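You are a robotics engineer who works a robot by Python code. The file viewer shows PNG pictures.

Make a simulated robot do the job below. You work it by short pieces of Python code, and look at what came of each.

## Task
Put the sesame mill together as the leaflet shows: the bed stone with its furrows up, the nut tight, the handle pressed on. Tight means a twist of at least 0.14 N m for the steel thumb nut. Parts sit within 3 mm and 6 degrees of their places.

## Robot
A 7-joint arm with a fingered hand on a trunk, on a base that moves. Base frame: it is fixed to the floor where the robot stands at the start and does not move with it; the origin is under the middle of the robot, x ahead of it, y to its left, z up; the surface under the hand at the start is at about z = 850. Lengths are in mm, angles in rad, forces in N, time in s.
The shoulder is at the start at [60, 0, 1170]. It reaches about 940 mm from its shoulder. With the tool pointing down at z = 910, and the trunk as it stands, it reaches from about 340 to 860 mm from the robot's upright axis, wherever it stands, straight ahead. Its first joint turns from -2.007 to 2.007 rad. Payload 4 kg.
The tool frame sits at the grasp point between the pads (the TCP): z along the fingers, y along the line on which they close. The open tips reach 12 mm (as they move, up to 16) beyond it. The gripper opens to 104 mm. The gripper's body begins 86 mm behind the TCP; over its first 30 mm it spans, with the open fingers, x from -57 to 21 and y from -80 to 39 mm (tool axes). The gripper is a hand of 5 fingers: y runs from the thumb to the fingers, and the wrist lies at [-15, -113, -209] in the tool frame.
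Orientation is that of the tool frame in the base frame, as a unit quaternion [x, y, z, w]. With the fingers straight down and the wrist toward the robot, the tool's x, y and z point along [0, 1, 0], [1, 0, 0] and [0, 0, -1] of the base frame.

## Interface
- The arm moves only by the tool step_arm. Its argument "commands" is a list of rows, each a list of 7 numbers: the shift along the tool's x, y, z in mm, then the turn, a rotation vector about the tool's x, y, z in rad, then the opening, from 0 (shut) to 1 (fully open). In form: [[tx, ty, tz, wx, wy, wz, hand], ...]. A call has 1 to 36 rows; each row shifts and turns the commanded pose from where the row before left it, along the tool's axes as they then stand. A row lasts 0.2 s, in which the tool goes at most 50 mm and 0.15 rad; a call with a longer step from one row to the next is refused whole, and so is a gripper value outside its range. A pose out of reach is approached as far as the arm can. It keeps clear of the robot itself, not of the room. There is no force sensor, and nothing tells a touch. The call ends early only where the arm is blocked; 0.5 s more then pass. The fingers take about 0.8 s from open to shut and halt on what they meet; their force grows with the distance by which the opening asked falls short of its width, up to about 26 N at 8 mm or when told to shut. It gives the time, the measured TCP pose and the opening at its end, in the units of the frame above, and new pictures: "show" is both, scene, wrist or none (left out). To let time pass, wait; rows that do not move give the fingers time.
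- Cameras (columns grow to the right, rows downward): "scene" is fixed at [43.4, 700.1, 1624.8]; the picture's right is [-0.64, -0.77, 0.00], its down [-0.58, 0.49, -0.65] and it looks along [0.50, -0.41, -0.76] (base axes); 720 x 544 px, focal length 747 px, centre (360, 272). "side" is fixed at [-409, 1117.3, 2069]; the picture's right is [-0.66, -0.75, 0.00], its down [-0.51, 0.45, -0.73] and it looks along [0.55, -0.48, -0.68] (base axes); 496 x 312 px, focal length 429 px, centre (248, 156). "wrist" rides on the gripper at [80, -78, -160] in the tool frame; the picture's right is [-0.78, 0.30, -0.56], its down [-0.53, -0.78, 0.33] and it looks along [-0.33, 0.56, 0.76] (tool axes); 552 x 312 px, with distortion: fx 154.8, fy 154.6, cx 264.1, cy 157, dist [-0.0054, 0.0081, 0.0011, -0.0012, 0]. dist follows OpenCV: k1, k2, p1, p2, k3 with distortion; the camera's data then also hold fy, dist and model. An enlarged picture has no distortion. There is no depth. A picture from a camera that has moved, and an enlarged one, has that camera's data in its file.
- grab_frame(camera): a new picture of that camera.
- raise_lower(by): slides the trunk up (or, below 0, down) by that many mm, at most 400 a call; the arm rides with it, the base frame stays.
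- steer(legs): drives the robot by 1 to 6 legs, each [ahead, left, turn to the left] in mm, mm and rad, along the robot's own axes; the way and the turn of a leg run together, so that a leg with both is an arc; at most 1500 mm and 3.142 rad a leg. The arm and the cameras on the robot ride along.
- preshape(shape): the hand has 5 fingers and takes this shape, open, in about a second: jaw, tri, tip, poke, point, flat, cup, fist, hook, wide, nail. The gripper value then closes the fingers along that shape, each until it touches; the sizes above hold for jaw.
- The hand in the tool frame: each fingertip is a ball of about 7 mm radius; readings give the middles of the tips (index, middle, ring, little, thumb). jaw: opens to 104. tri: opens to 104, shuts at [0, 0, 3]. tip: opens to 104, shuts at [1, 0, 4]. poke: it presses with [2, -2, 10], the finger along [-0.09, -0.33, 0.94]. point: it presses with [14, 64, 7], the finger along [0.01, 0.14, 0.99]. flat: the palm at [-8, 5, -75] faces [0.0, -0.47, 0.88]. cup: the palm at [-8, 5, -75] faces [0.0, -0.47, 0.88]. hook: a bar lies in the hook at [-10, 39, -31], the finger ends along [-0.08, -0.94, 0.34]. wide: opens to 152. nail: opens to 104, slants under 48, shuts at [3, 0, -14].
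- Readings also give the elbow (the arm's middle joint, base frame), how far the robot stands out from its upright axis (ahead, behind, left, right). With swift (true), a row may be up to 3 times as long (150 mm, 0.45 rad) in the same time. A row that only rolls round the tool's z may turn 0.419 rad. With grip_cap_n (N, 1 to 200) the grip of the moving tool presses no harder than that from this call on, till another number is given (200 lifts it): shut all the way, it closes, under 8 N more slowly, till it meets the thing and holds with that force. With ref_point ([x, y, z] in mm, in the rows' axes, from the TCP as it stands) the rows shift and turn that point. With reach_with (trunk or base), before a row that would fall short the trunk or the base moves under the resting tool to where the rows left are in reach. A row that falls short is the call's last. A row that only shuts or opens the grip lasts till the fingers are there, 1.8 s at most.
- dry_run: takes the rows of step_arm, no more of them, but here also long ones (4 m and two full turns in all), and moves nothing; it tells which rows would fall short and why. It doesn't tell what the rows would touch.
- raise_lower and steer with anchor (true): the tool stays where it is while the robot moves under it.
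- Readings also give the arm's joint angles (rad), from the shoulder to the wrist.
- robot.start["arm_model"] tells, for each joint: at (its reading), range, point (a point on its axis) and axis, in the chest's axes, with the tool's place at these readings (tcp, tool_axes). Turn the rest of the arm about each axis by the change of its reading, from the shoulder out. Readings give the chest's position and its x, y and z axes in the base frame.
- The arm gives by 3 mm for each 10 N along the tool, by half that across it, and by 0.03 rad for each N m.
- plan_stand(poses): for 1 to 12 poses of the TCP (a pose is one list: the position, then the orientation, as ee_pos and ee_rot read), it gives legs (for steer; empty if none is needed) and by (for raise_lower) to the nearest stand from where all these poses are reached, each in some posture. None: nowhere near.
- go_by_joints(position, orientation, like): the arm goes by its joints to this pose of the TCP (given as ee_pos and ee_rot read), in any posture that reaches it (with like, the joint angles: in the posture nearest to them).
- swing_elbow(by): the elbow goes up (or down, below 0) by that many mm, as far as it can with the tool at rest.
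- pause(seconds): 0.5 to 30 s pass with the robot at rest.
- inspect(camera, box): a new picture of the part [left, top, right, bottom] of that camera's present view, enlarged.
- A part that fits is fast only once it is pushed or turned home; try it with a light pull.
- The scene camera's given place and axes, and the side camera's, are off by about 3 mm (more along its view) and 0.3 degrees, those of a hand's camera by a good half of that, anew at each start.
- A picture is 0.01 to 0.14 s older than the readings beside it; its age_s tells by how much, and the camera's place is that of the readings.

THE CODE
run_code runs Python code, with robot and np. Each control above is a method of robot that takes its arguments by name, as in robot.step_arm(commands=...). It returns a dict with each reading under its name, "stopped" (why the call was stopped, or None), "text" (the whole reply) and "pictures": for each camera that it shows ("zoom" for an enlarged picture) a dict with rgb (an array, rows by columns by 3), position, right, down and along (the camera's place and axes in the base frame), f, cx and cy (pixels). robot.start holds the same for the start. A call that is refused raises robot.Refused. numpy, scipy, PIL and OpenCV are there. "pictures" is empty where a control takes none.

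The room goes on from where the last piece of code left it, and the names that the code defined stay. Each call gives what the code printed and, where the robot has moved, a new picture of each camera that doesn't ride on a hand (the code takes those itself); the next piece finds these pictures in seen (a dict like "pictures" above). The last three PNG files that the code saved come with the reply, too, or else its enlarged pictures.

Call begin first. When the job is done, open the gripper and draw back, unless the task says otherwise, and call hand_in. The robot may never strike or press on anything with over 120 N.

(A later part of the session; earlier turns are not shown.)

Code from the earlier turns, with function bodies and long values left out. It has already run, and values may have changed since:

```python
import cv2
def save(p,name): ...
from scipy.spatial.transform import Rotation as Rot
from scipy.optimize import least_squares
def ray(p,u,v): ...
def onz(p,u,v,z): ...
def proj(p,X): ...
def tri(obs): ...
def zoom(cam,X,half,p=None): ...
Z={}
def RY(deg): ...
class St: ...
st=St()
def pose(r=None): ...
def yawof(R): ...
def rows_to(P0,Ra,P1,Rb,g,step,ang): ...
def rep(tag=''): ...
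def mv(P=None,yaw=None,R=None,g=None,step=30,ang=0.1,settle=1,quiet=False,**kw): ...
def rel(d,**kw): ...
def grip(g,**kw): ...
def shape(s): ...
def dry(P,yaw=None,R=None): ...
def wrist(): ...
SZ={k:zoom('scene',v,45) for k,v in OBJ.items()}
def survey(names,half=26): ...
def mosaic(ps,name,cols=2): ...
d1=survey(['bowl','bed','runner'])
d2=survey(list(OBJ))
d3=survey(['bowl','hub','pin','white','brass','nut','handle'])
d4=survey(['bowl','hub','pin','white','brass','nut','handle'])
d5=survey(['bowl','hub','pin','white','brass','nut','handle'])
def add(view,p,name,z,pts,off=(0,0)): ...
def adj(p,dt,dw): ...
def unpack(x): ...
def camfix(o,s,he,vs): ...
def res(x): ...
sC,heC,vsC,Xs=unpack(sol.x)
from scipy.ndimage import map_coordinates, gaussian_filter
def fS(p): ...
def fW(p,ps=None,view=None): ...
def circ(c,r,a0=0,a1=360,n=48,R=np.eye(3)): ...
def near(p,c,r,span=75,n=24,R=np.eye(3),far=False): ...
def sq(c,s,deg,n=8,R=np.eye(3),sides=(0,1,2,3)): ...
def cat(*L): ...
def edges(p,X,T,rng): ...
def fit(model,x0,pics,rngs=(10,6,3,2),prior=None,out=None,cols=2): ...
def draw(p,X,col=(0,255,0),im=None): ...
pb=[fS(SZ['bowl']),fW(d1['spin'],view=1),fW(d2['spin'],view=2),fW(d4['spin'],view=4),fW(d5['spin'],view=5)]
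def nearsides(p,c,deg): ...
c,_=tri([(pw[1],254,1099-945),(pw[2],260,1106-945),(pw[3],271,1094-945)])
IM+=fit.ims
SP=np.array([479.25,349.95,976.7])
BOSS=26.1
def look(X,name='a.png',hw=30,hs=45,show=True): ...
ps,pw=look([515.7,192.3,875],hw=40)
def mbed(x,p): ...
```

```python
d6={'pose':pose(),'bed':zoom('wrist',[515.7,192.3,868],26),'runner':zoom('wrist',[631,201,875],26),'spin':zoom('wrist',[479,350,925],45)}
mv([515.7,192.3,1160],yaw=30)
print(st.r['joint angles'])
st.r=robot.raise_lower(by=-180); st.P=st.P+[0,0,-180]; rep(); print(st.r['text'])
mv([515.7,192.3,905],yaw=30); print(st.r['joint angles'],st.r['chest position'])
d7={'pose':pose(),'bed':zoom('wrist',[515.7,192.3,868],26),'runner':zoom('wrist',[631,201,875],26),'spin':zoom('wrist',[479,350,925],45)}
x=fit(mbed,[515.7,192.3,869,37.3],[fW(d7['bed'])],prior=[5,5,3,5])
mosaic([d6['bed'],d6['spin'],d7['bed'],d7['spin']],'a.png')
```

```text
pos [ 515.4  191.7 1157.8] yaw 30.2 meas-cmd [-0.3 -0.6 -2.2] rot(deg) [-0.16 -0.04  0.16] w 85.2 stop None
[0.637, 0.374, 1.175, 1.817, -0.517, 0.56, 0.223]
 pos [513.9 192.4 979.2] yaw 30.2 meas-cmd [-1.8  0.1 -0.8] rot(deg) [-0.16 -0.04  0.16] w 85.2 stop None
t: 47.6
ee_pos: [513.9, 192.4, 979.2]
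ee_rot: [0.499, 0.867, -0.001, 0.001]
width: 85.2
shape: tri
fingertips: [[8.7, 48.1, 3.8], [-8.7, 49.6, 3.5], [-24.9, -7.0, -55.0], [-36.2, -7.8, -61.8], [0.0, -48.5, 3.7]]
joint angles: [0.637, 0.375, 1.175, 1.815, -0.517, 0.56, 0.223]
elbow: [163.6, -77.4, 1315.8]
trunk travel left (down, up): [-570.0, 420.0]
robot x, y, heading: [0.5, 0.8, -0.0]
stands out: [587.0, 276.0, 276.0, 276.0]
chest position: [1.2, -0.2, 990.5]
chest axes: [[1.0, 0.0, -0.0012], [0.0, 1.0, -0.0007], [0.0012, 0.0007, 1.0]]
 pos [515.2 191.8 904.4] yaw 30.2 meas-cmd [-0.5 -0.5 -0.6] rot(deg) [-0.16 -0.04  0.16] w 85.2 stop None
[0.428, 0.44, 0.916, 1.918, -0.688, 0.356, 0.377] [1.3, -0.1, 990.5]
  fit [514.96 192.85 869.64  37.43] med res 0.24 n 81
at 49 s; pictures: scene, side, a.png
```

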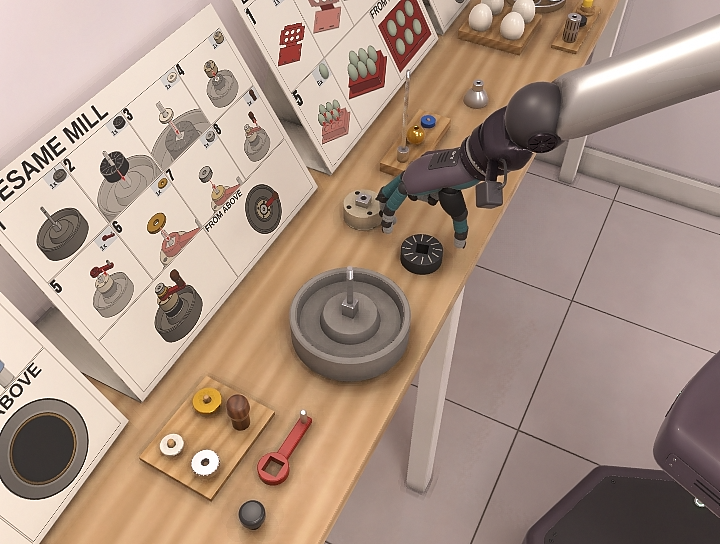

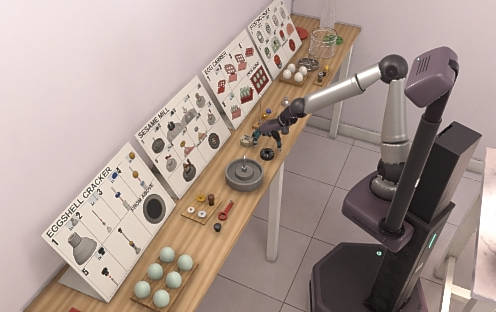

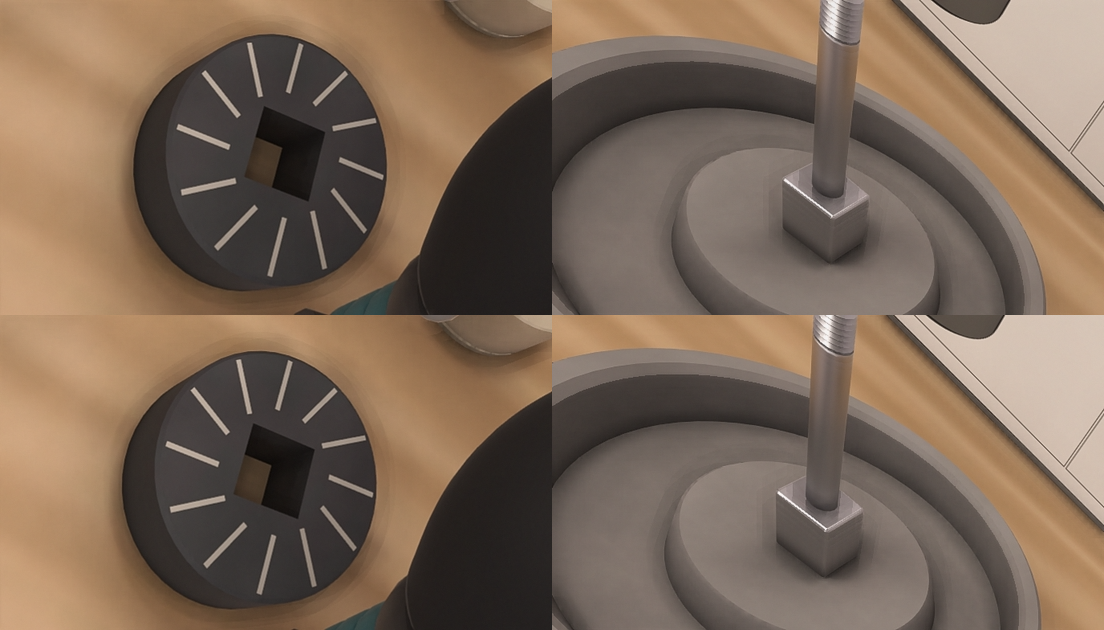

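```python
mv([515.9,192.6,866],step=10)
look([515.7,192.3,865],'a.png')
grip(0.0,grip_cap_n=18)
look([515.7,192.3,865],'b.png')
rel([0,0,30],step=6)
print(st.r['fingertips'])
ps,pw=look([515.7,192.3,895],'c.png')
```

```text
pos [514.6 192.3 864. ] yaw 30.3 meas-cmd [-1.3 -0.3 -2. ] rot(deg) [-0.16 -0.04  0.25] w 85.2 stop None
grip pos [514.7 192.3 863.8] yaw 30.2 meas-cmd [-1.2 -0.3 -2.2] rot(deg) [-0.11 -0.2   0.16] w 48.0 stop None
   tips [9.0, 28.5, 4.0] [-8.0, 27.7, 4.0] [0.5, -36.9, 4.1]
 pos [513.6 193.4 894.4] yaw 30.2 meas-cmd [-2.3  0.8 -1.6] rot(deg) [-0.16 -0.04  0.16] w 47.3 stop None
[[9.0, 28.5, 4.0], [-8.0, 27.7, 4.0], [-25.0, -5.2, -64.8], [-36.5, -5.5, -71.7], [1.1, -36.6, 2.8]]
at 54 s; pictures: scene, side, a.png, b.png, c.png
```

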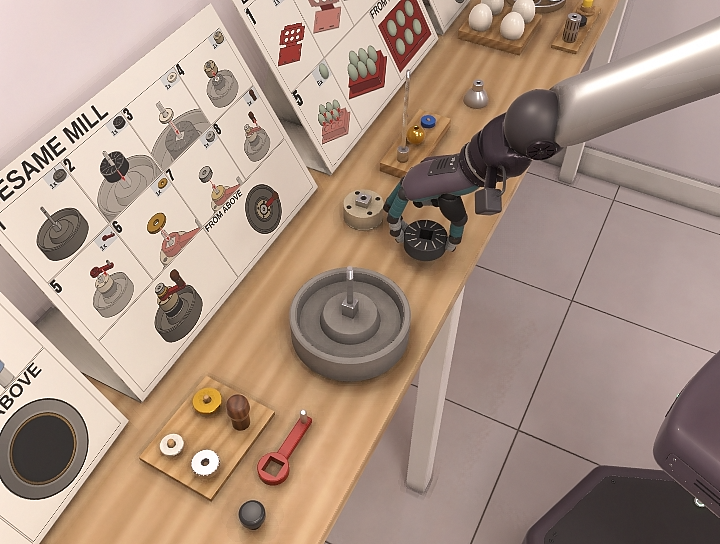

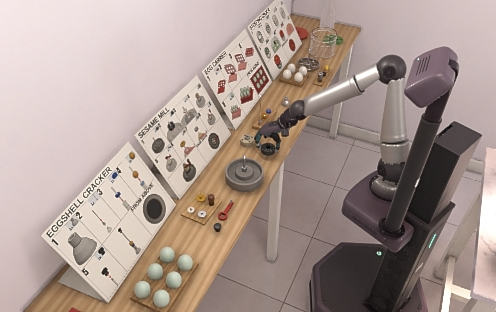

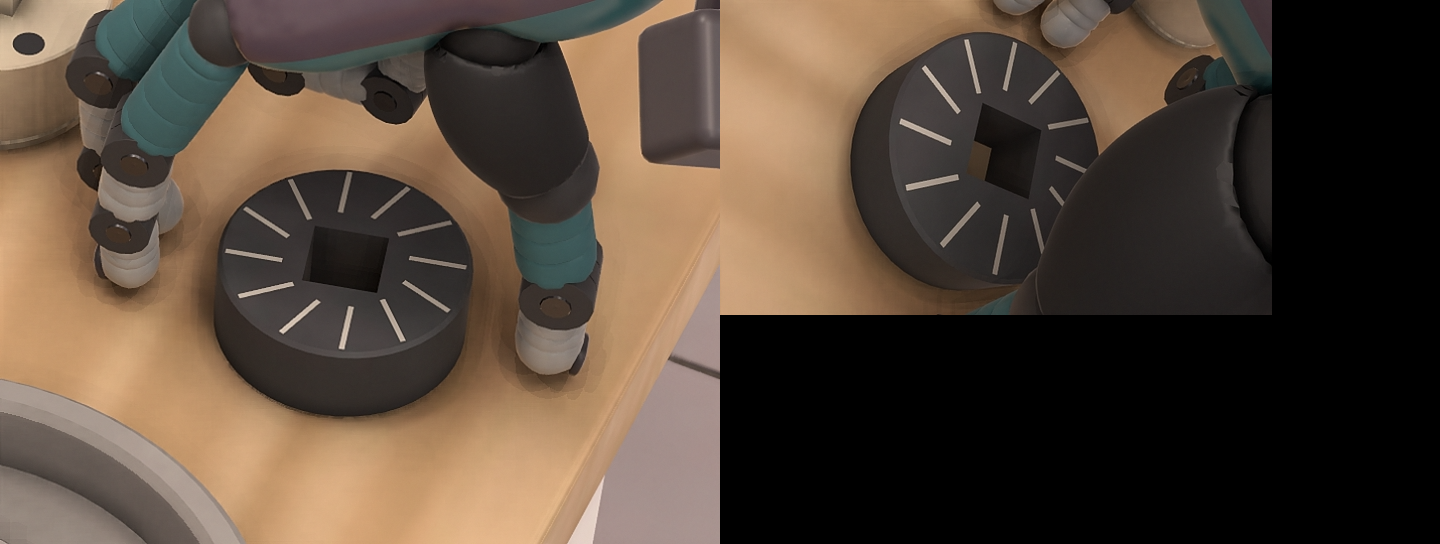

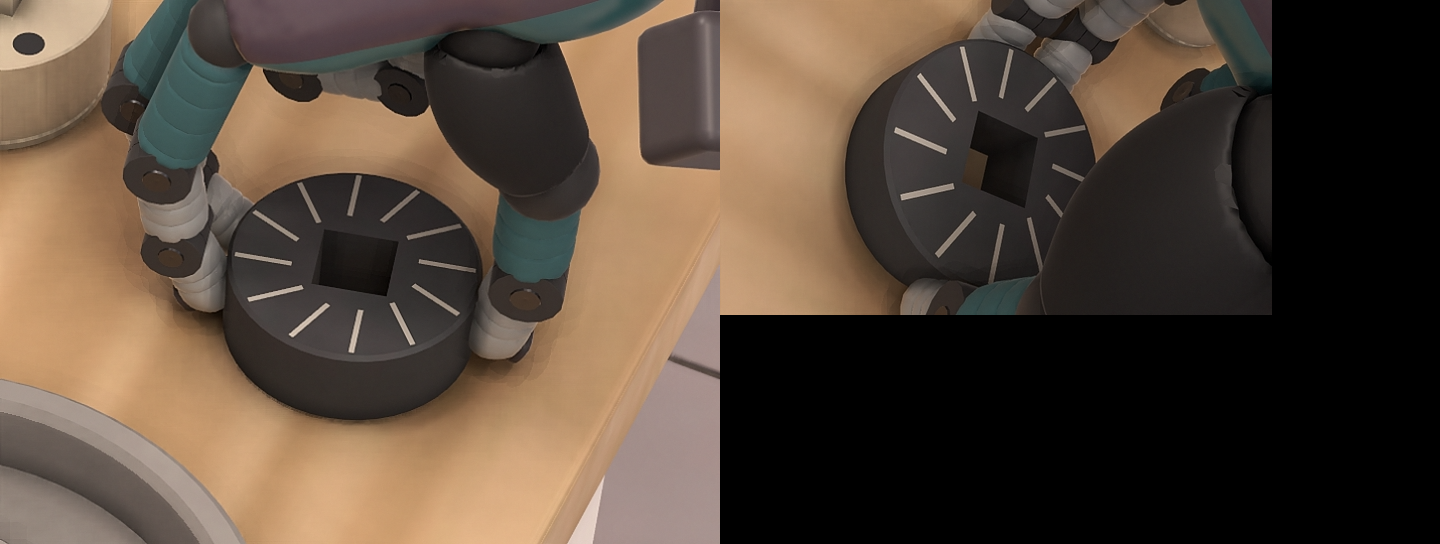

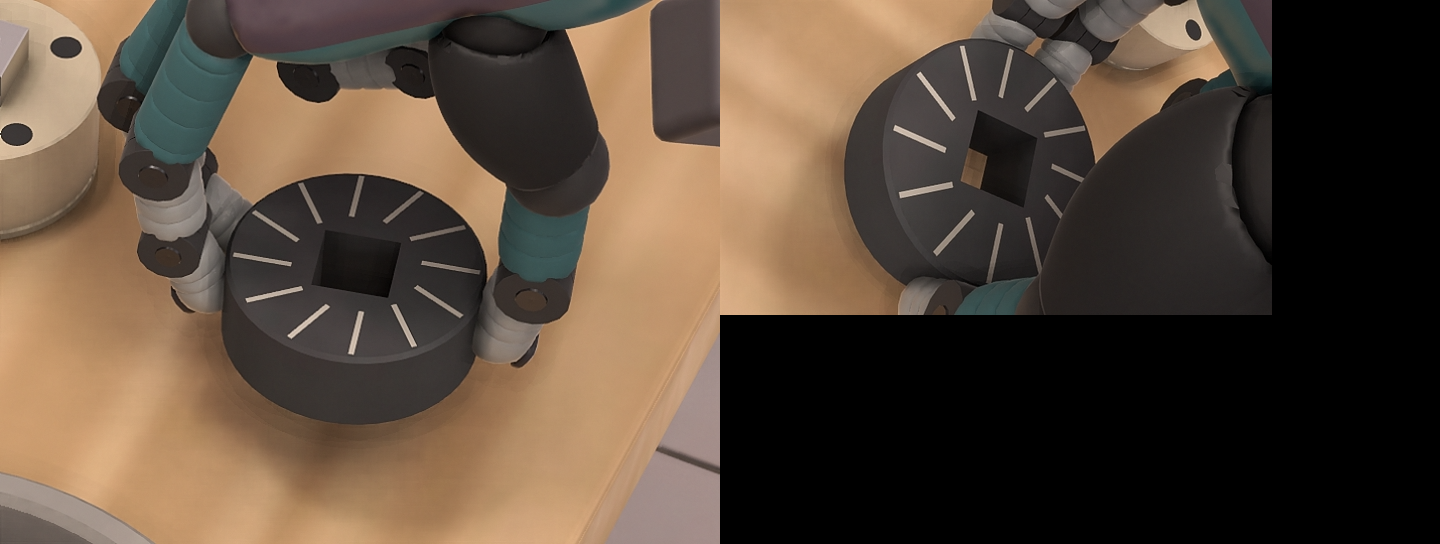

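```python
mv([515.9,192.6,1020],step=25)
mv([482.5,351.2,1020],yaw=19.5,step=25)
mv([482.5,351.2,1003],step=10)
def tilt(a,b): return Rot.from_rotvec(np.radians([a,b,0])).as_matrix()
def bowlpts(p):
    c=SP[:2]
    return cat(circ([*c,893.02],33.14),near(p,[*c,878.12],38.14),circ([*c,894.05],68.04,n=72))
def regW(out=None):
    # correction of the wrist camera from the bowl's circles
    w=wrist(); p=fW(zoom('wrist',[*SP[:2],893],55,w)); P,_=pose()
    def m(x,p):
        X,T=bowlpts(p); Rm=Rot.from_rotvec(x[3:]/1000).as_matrix()
        return (X-P)@Rm.T+P+x[:3],T@Rm.T
    x=fit(m,np.zeros(6),[p],rngs=(5,3,2),prior=[.7,.7,.7,1.5,1.5,1.5],out=out)
    Ri=Rot.from_rotvec(-x[3:]/1000).as_matrix()
    def cor(q):
        q=fW(q); return adj(q,Ri@(q['position']-P-x[:3])+P-q['position'],-x[3:]/1000)
    return cor,w
cor,w=regW('a.png')
P,R=pose(); c0=P+R@[0.5,-2.8,-4.5]
ps=fS(zoom('scene',c0,45)); pw=cor(zoom('wrist',c0,30,w))
def mbed6(x,p):
    Rt=tilt(x[4],x[5]); c=np.array(x[:3])
    return cat(circ(c,29.05,R=Rt),sq(c+Rt@[0,0,0.7],17.2,x[3],R=Rt),near(p,c+Rt@[0,0,-18.6],29.6,span=60,R=Rt))
x=fit(mbed6,[*c0,26,0,0],[ps,pw],out='b.png')
print('offset from spindle',x[:2]-SP[:2],'angle',x[3]-BOSS,'in tool',R.T@(x[:3]-P))
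```

```text
pos [ 514.9  193.1 1018.7] yaw 30.2 meas-cmd [-1.   0.5 -1.3] rot(deg) [-0.16 -0.04  0.16] w 47.0 stop None
 pos [ 481.9  352.1 1018.1] yaw 19.5 meas-cmd [-0.6  0.9 -1.9] rot(deg) [-0.32 -0.05  0.04] w 47.0 stop None
 pos [ 481.5  352.1 1002.1] yaw 19.5 meas-cmd [-1.   0.9 -0.9] rot(deg) [-0.32 -0.05  0.04] w 47.0 stop None
  fit [ 0.05 -0.32  1.55 -0.13 -0.08  0.  ] med res 0.11 n 134
  fit [ 480.63  351.27 1006.02   26.1    -0.27    0.3 ] med res 0.51 n 188
offset from spindle [1.38 1.32] angle 0.003391993630032175 in tool [-0.51 -1.1  -3.92]
at 58 s; pictures: scene, side, a.png, b.png
```

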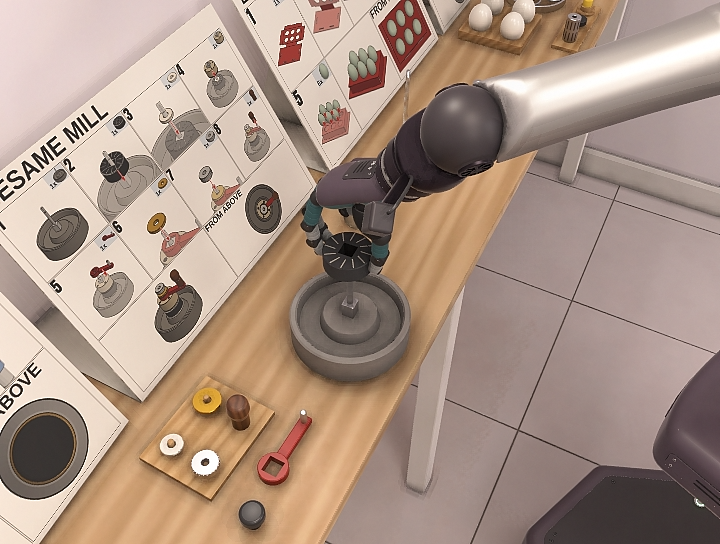

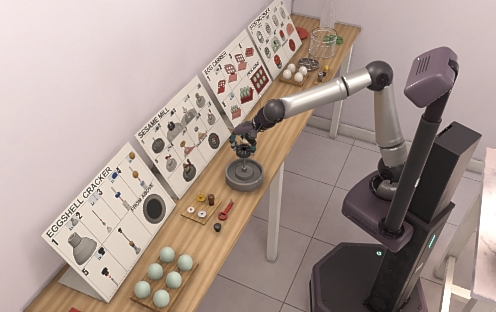

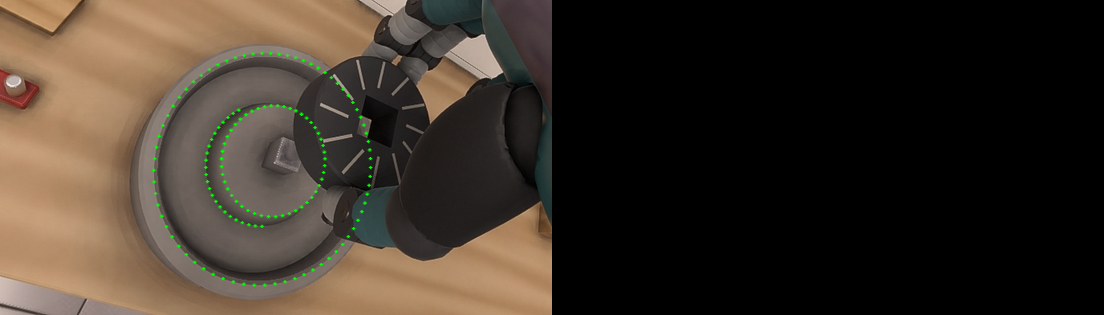

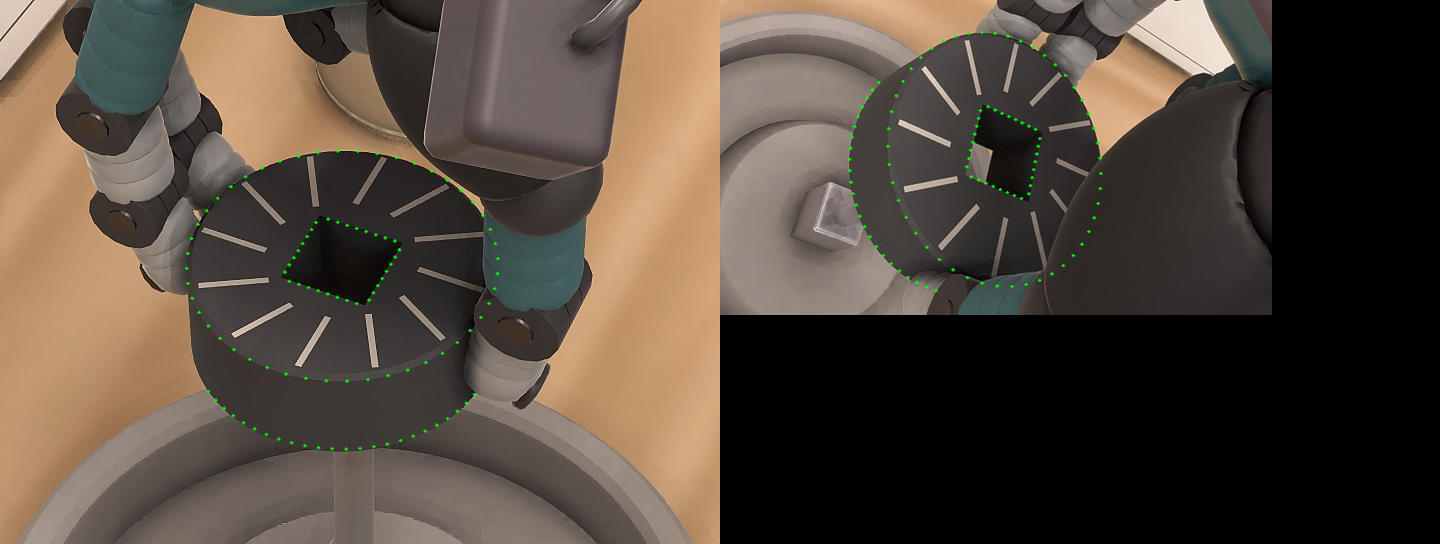

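```python
rel([-1.4,-1.3,0])
rel([0,0,-69],step=6)
def meas(model,x0,c0,hs=45,hw=30,out='b.png',prior=None,rngs=(10,6,3,2)):
    global ps,pw,cor
    cor,w=regW()
    ps=fS(zoom('scene',c0,hs)); pw=cor(zoom('wrist',c0,hw,w))
    x=fit(model,x0,[ps,pw],out=out,prior=prior,rngs=rngs)
    P,R=pose()
    print('offset from spindle',x[:2]-SP[:2],'z',x[2],'in tool',R.T@(x[:3]-P))
    return x
x=meas(mbed6,[*SP[:2],937,26,0,0],[*SP[:2],937]); print(st.r['fingertips'],st.r['joint angles'])
```

```text
pos [ 480.1  350.9 1002.1] yaw 19.5 meas-cmd [-1.   1.  -0.9] rot(deg) [-0.32 -0.05  0.04] w 47.0 stop None
 pos [480.4 349.3 932.6] yaw 19.5 meas-cmd [-0.7 -0.6 -1.4] rot(deg) [-0.32 -0.05  0.04] w 47.0 stop None
  fit [-1.37  0.98  0.61  0.17  0.31 -0.  ] med res 0.23 n 121
  fit [478.51 349.61 935.96  26.    -0.54   0.37] med res 0.37 n 167
offset from spindle [-0.74 -0.34] z 935.9593282201771 in tool [ 0.91 -1.68 -3.36]
[[9.0, 28.5, 4.0], [-8.0, 27.7, 4.0], [-25.0, -5.2, -64.8], [-36.5, -5.5, -71.7], [1.1, -36.6, 2.8]] [-0.164, 0.482, 0.768, 1.709, -1.026, 0.695, 1.131]
at 62 s; pictures: scene, side, b.png
```

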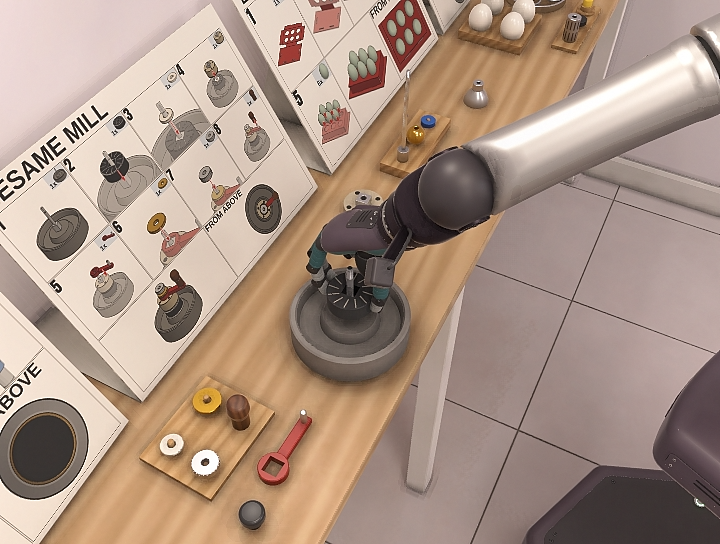

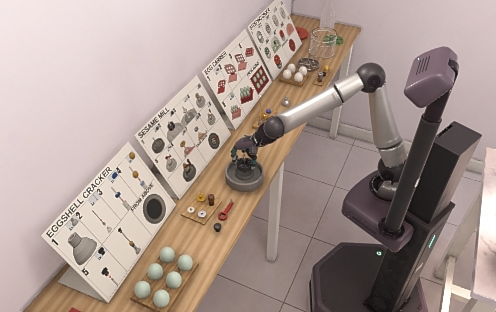

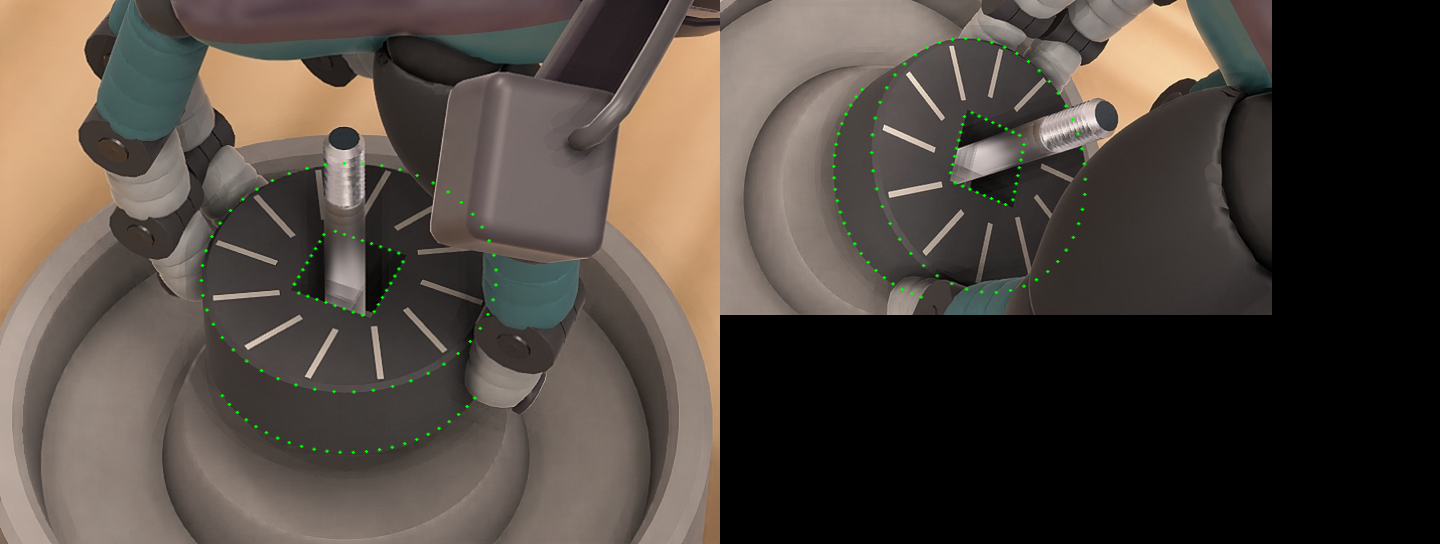

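```python
rel([0.85,0.45,0])
rel([0,0,-9],step=2)
x=meas(mbed6,[*SP[:2],927,26,0,0],[*SP[:2],927]); print(st.r['fingertips'])
```

```text
pos [481.  350.9 931.2] yaw 19.5 meas-cmd [-0.95  0.55 -2.8 ] rot(deg) [-0.32 -0.05  0.04] w 47.0 stop None
 pos [481.7 350.7 922.8] yaw 19.5 meas-cmd [-0.25  0.35 -2.2 ] rot(deg) [-0.32 -0.05  0.04] w 47.0 stop None
  fit [-0.7  -1.13  0.98  0.    0.49  0.  ] med res 0.20 n 115
  fit [480.02 350.54 927.15  26.46  -0.51   0.4 ] med res 0.38 n 163
offset from spindle [0.77 0.59] z 927.1519318106622 in tool [ 0.39 -1.64 -4.35]
[[9.0, 28.5, 4.0], [-8.0, 27.7, 4.0], [-25.0, -5.2, -64.8], [-36.5, -5.5, -71.7], [1.1, -36.6, 2.8]]
at 64 s; pictures: scene, side, b.png
```

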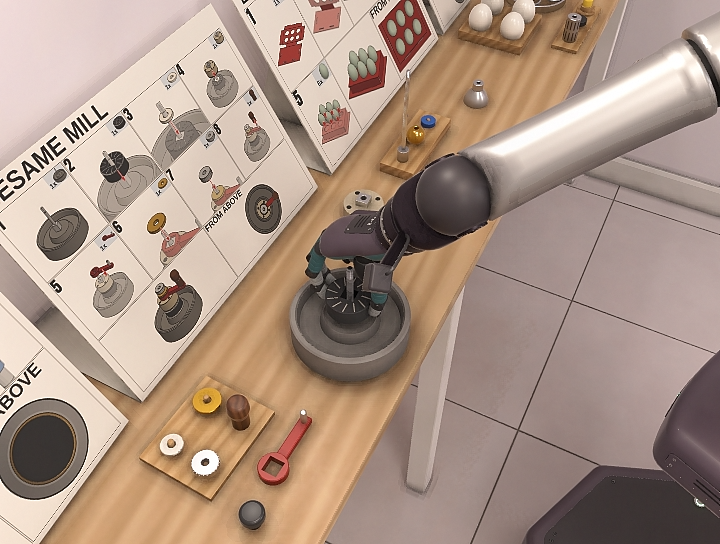

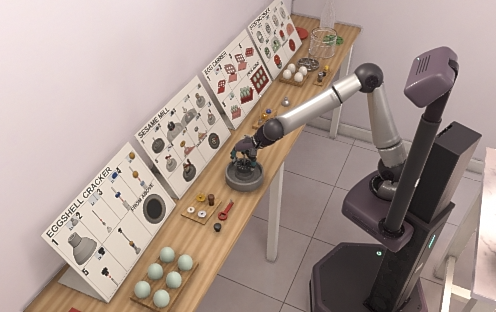

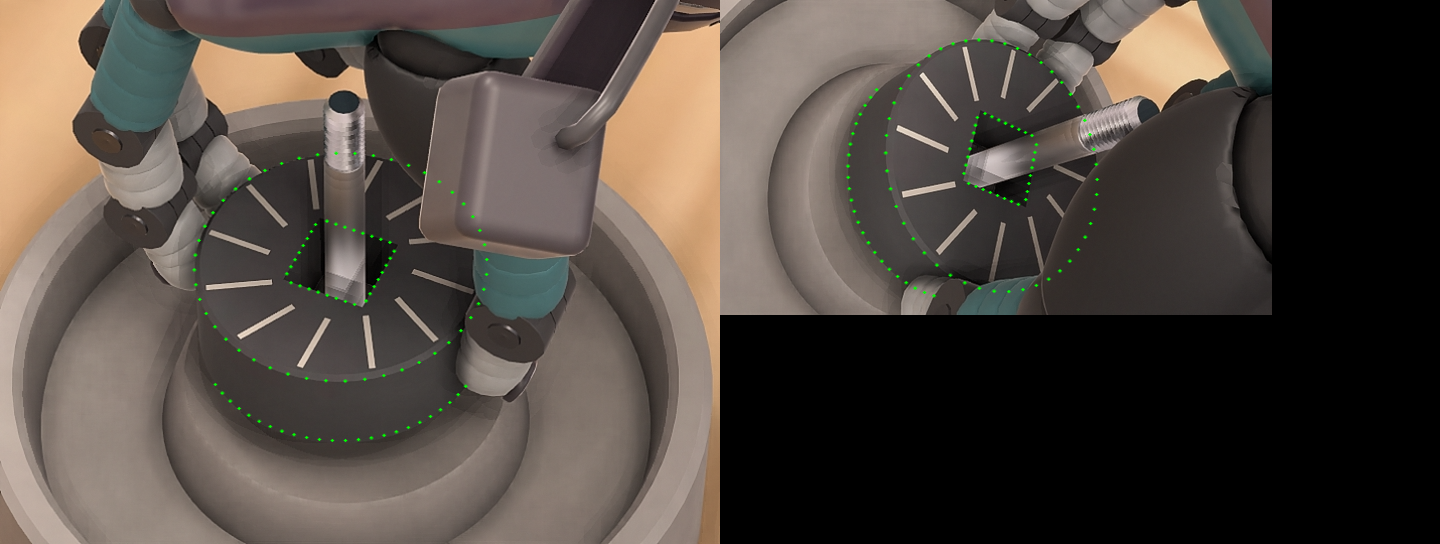

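```python
rel([-0.4,-0.3,-14.5],step=2.5)
x=meas(mbed6,[*SP[:2],913,26,0,0],[*SP[:2],913]); print(st.r['fingertips'])
```

```text
pos [479.5 351.3 909.9] yaw 19.5 meas-cmd [-2.05  1.25 -0.6 ] rot(deg) [-0.23 -0.12  0.04] w 47.1 stop None
  fit [-1.47 -0.38  1.02  0.13  0.08 -0.  ] med res 0.19 n 108
  fit [479.27 350.1  913.29  26.67   0.16   0.43] med res 0.39 n 175
offset from spindle [0.02 0.15] z 913.2884324971662 in tool [-1.07 -0.62 -3.38]
[[9.0, 28.5, 4.0], [-8.0, 27.7, 4.0], [-25.0, -5.2, -64.8], [-36.5, -5.5, -71.7], [1.1, -36.6, 2.8]]
at 65 s; pictures: scene, side, b.png
```

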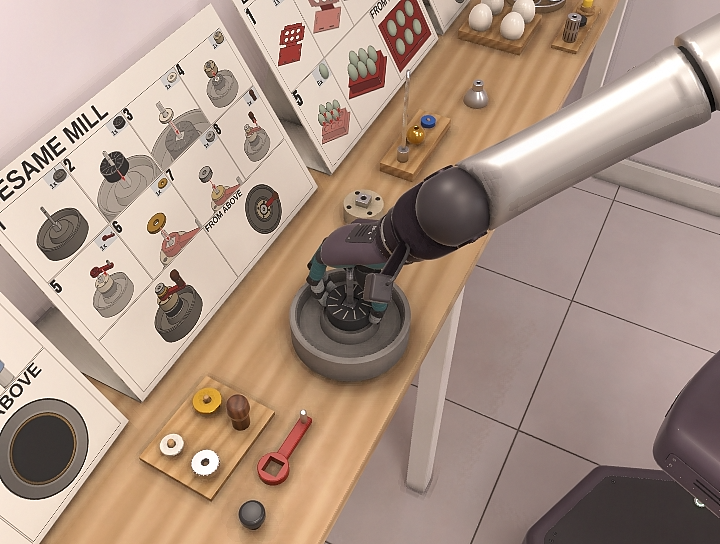

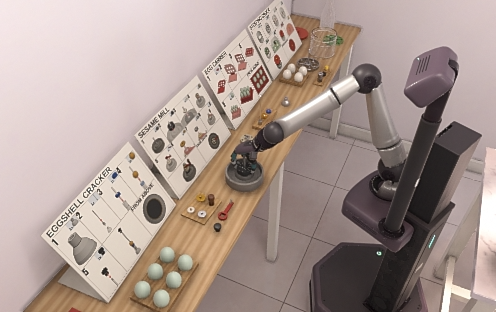

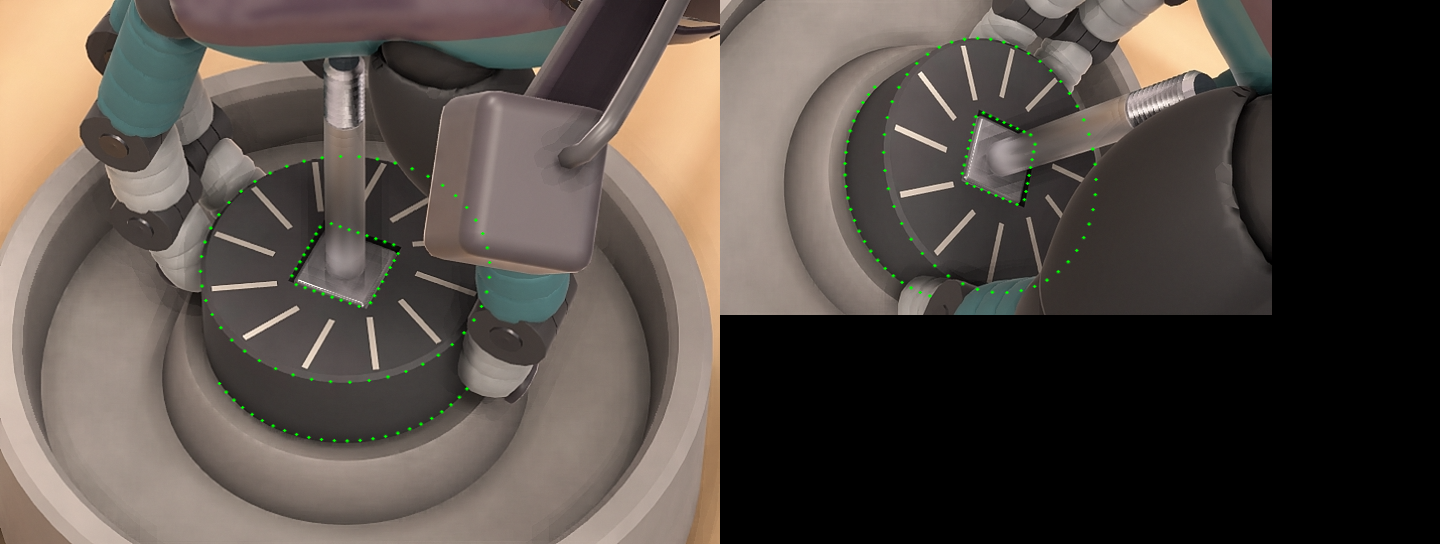

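```python
rel([0,0,-1.5],step=1.5)
grip(0.72)
rel([0,0,115],step=15)
x=meas(mbed6,[*SP[:2],913,26,0,0],[*SP[:2],925])
```

```text
pos [479.6 351.4 909.6] yaw 19.5 meas-cmd [-1.95  1.35  0.6 ] rot(deg) [-0.23 -0.12  0.04] w 47.3 stop None
grip pos [480.  350.4 908. ] yaw 19.4 meas-cmd [-1.55  0.35 -1.  ] rot(deg) [-0.25  0.04 -0.12] w 75.0 stop None
   tips [8.9, 43.8, 3.8] [-7.1, 45.4, 3.3] [0.1, -46.2, 3.0]
 pos [ 481.4  349.9 1021.6] yaw 19.4 meas-cmd [-0.15 -0.15 -2.4 ] rot(deg) [-0.25  0.04 -0.12] w 74.9 stop None
  fit [-1.39  0.43  0.12  0.28  0.32 -0.  ] med res 0.22 n 139
  fit [479.18 349.86 912.76  27.86   0.12   0.01] med res 0.26 n 198
offset from spindle [-0.07 -0.09] z 912.7572888598829 in tool [  1.13  -1.88 108.84]
at 69 s; pictures: scene, side, b.png
```

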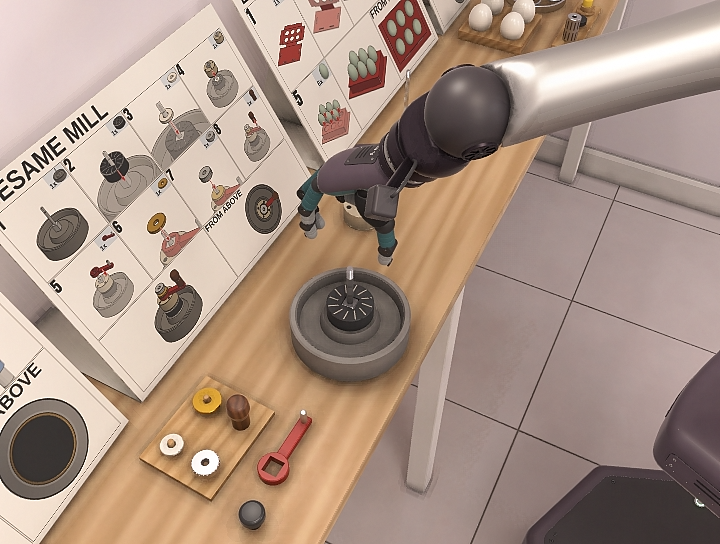

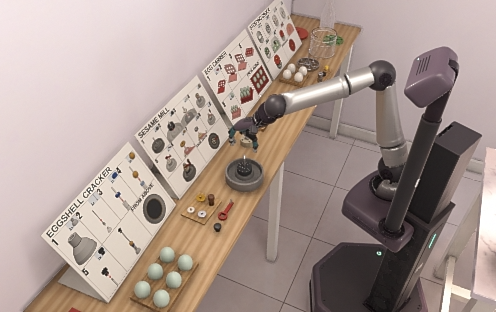

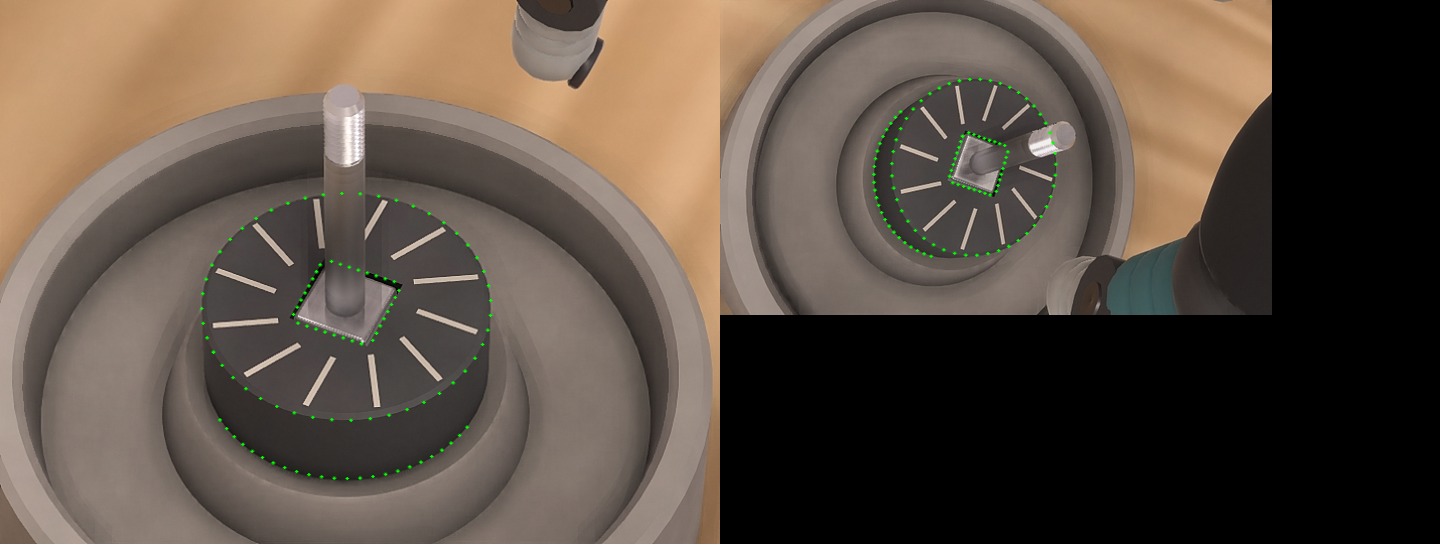

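```python
WH=np.array([478.05,608.7,867.7])
print(dry([478,608.7,872],65))
mv([479,450,1030],yaw=65,g=0.42)
mv([478,608.7,1000],yaw=65)
mv([478,608.7,900],yaw=65,step=20); print(st.r['joint angles'],st.r['fingertips'])
ps,pw=look(WH+[0,0,10],'a.png')
def mwash(r,t):
    def m(x,p):
        Rt=tilt(x[3],x[4]); c=np.array(x[:3])
        return cat(circ(c,r,R=Rt),near(p,c+Rt@[0,0,-t],r,span=50,n=10,R=Rt))
    return m
x=fit(mwash(13.04,2.6),[*WH,0,0],[pw],prior=[5,5,.3,.3,.3],out='b.png')
P,R=pose(); print(R.T@(x[:3]-P))
```

```text
every row is in reach
fingertips at the last pose, as now bent (base frame): [[487.0, 653.0, 866.0], [502.0, 647.0, 866.0], [496.0, 592.0, 926.0], [505.0, 587.0, 932.0], [457.0, 568.0, 867.0]]
 pos [ 477.8  450.5 1028.4] yaw 65.2 meas-cmd [-1.2  0.5 -1.6] rot(deg) [-0.34  0.07  0.18] w 41.8 stop None
 pos [476.9 608.5 998.2] yaw 65.0 meas-cmd [-1.1 -0.2 -1.8] rot(deg) [-0.14 -0.09  0.04] w 41.8 stop None
 pos [475.  609.  897.8] yaw 65.0 meas-cmd [-3.   0.3 -2.2] rot(deg) [-0.14 -0.09  0.04] w 41.8 stop None
[-0.562, 1.126, 0.984, 0.85, -0.942, 0.836, 0.141] [[8.5, 28.0, 4.9], [-8.6, 29.1, 3.5], [-24.6, -7.3, -54.7], [-36.0, -7.2, -62.4], [-0.8, -29.5, 2.8]]
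  fit [478.79 608.29 867.82   0.07  -7.67] med res 0.31 n 63
[-3.66  1.   29.99]
at 75 s; pictures: scene, side, a.png, b.png
```

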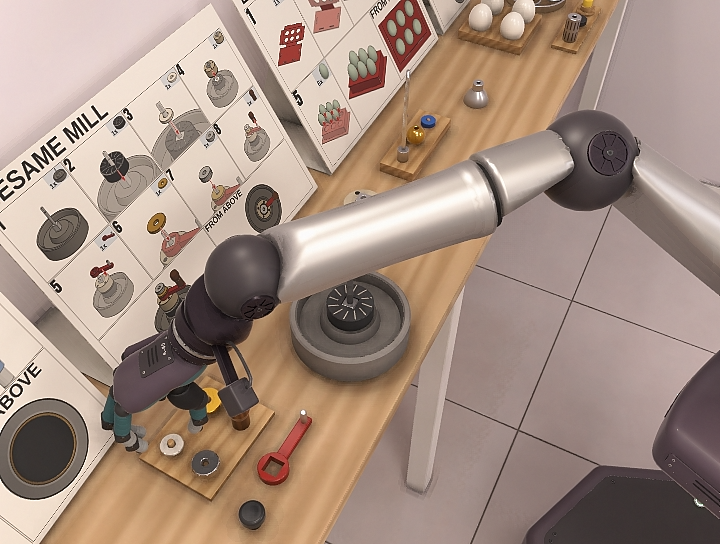

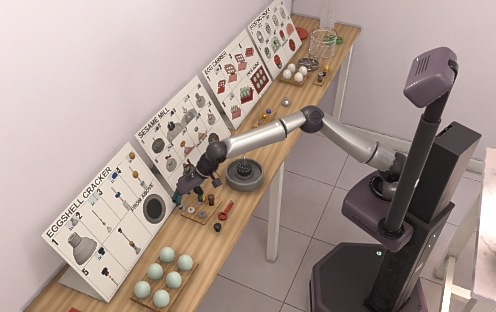

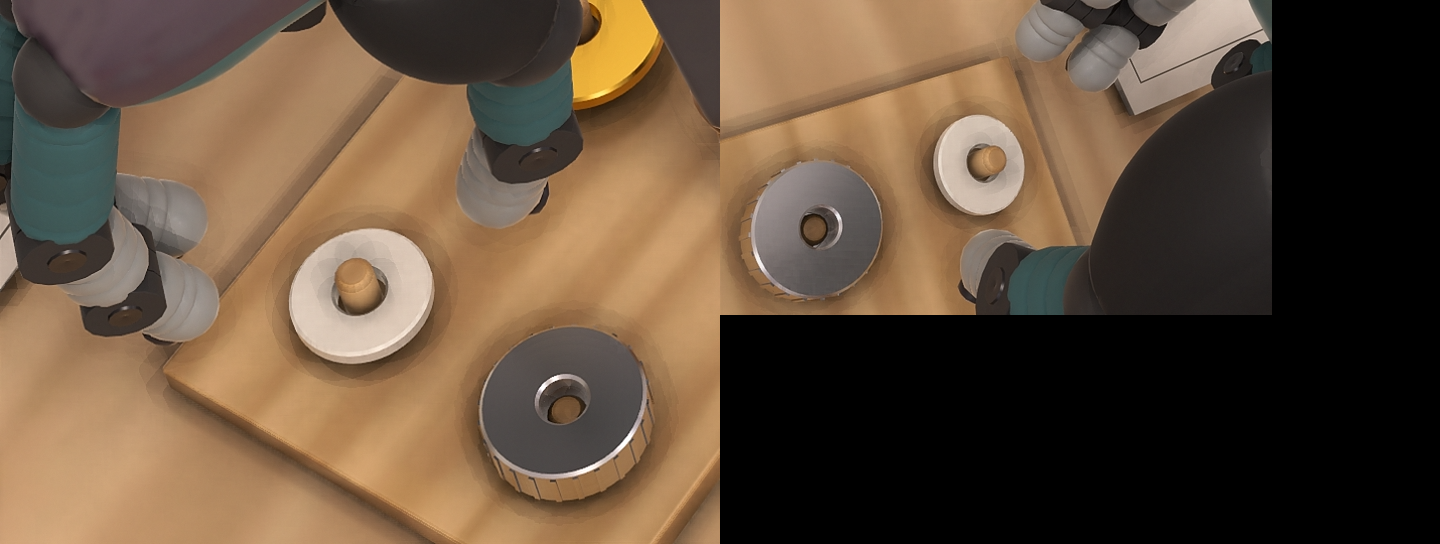

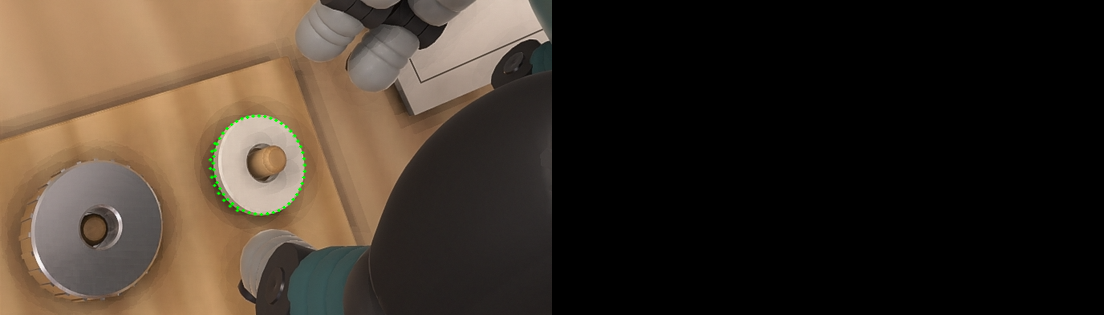

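```python
print(st.r['elbow'])
def disc(p,c,r,t,rh,Rt=np.eye(3),hole=True):
    c=np.array(c,float)
    L=[near(p,c,r,span=80,n=24,R=Rt,far=True),near(p,c+Rt@[0,0,-t],r,span=80,n=24,R=Rt)]
    if hole: L.append(near(p,c,rh,span=70,n=10,R=Rt))
    return cat(*L)
def crop(i,h=157,w=170): return i[max(0,i.shape[0]//2-h):i.shape[0]//2+h+1,i.shape[1]//2-w:i.shape[1]//2+w]
IM=[]
DM={}
for nm,x0 in dict(white=[478.05,608.7,867.6,13.04,2.6,4.6],brass=[501.1,547.75,868.05,16.4,3.5,4.6],nut=[434.06,592.12,870.2,15.2,9.5,4.8]).items():
    pp=[fS(SZ[nm]),fW(d3[nm],view=3),fW(d4[nm],view=4),fW(d5[nm],view=5)]
    DM[nm]=fit(lambda x,p:disc(p,x[:3],x[3],x[4],x[5]),x0,pp,rngs=(5,3,2)); IM+=[crop(i) for i in fit.ims]
mosaic(IM,'a.png',4)
def toolmodel(names,out=None):
    w=wrist(); pp=[fW(zoom('wrist',DM[n][:3],26,w)) for n in names]
    def m(x,p): return cat(*[disc(p,DM[n][:3]+x,*DM[n][3:6]) for n in names])
    x=fit(m,np.zeros(3),pp,prior=[2,2,1],out=out)
    P,R=pose(); print('tool in model frame',P-x,' minus cmd',P-x-st.P); return P-x
toolmodel(['white','nut'],'b.png')
```

```text
[328.6, 167.4, 1142.4]
  fit [477.98 608.69 868.1   12.84   3.39   4.92] med res 0.27 n 224
  fit [501.19 547.79 867.62  16.58   3.81   4.93] med res 0.25 n 223
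  fit [434.03 592.08 870.98  14.6   10.05   4.77] med res 0.27 n 232
  fit [ 0.01 -0.66  2.64] med res 0.22 n 228
tool in model frame [474.99 609.66 895.16]  minus cmd [-3.01  0.96 -4.84]
at 75 s; pictures: a.png, b.png
```

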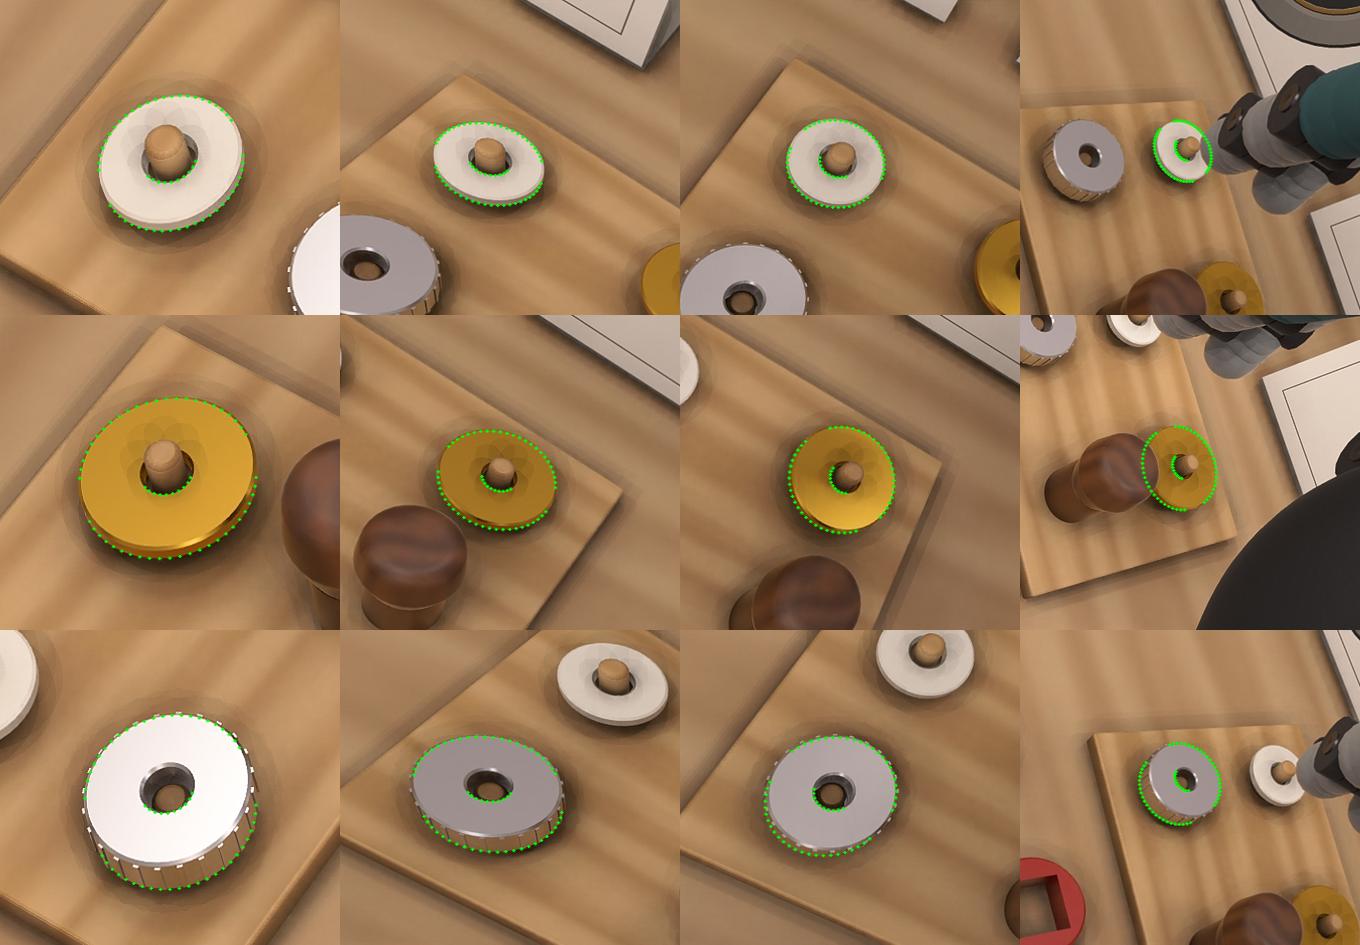

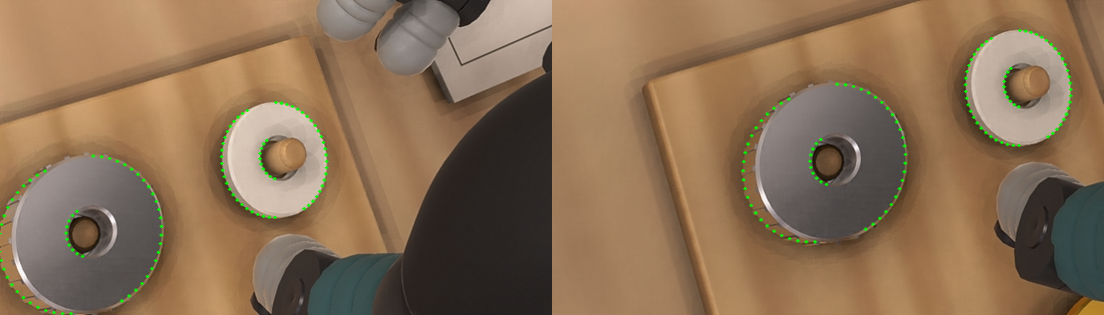

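```python
mv([480.8,608.0,881],g=0.36,step=6)
def regT(names):
    w=wrist(); pp=[fW(zoom('wrist',DM[n][:3],26,w)) for n in names]
    def m(x,p): return cat(*[disc(p,DM[n][:3]+x,*DM[n][3:6]) for n in names])
    x=fit(m,[0,0,1.],pp,prior=[2,2,1])
    P,R=pose(); print('tool in model frame',P-x,' minus cmd',P-x-st.P)
    return (lambda q: adj(fW(q),-x,np.zeros(3))),w,P-x
def ball(p,c,d,r=7,span=60,n=14):
    v=np.array(c)-p['position']; v/=np.linalg.norm(v)
    e1=d-v*(d@v); e1/=np.linalg.norm(e1); e2=np.cross(v,e1)
    return circ(c,r,-span,span,n,np.stack([e1,e2,v],1))
def tips(cor,w,Pm,out='a.png',idx=(0,1,4),r=7):
    _,R=pose(); F=np.array(st.r['fingertips'])
    ps=fS(zoom('scene',Pm,45)); pw=cor(zoom('wrist',Pm,30,w))
    D=[R@np.array([0,-np.sign(F[i][1])*0.8,0.6]) for i in idx]
    x0=np.concatenate([Pm+R@F[i] for i in idx])
    x=fit(lambda x,p:cat(*[ball(p,x[3*k:3*k+3],D[k],x[-1]) for k in range(len(idx))]),[*x0,r],[ps,pw],prior=[3]*len(x0)+[0.1],out=out)
    X=x[:-1].reshape(-1,3); print('tips',X,'\n minus predicted',X-x0.reshape(-1,3)); return X
cor,w,Pm=regT(['white','nut'])
X=tips(cor,w,Pm)
print(st.r['fingertips'])
```

```text
pos [477.9 608.6 878.9] yaw 65.0 meas-cmd [-2.9  0.6 -2.1] rot(deg) [-0.14 -0.09  0.04] w 37.4 stop None
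  fit [0.35 0.03 1.45] med res 0.25 n 218
tool in model frame [477.55 608.57 877.45]  minus cmd [-3.25  0.57 -3.55]
  fit [480.67 634.95 875.17 499.15 626.62 874.51 468.78 583.45 875.39   7.04] med res 0.32 n 87
tips [[480.67 634.95 875.17]
 [499.15 626.62 874.51]
 [468.78 583.45 875.39]] 
 minus predicted [[ 0.89 -1.37  1.69]
 [ 1.93 -1.91  1.37]
 [ 2.65 -0.33  1.2 ]]
[[9.7, 26.1, 3.9], [-9.4, 26.4, 4.3], [-24.6, -7.3, -54.7], [-37.2, -8.1, -62.0], [-0.1, -27.3, 3.3]]
at 77 s; pictures: scene, side, a.png
```

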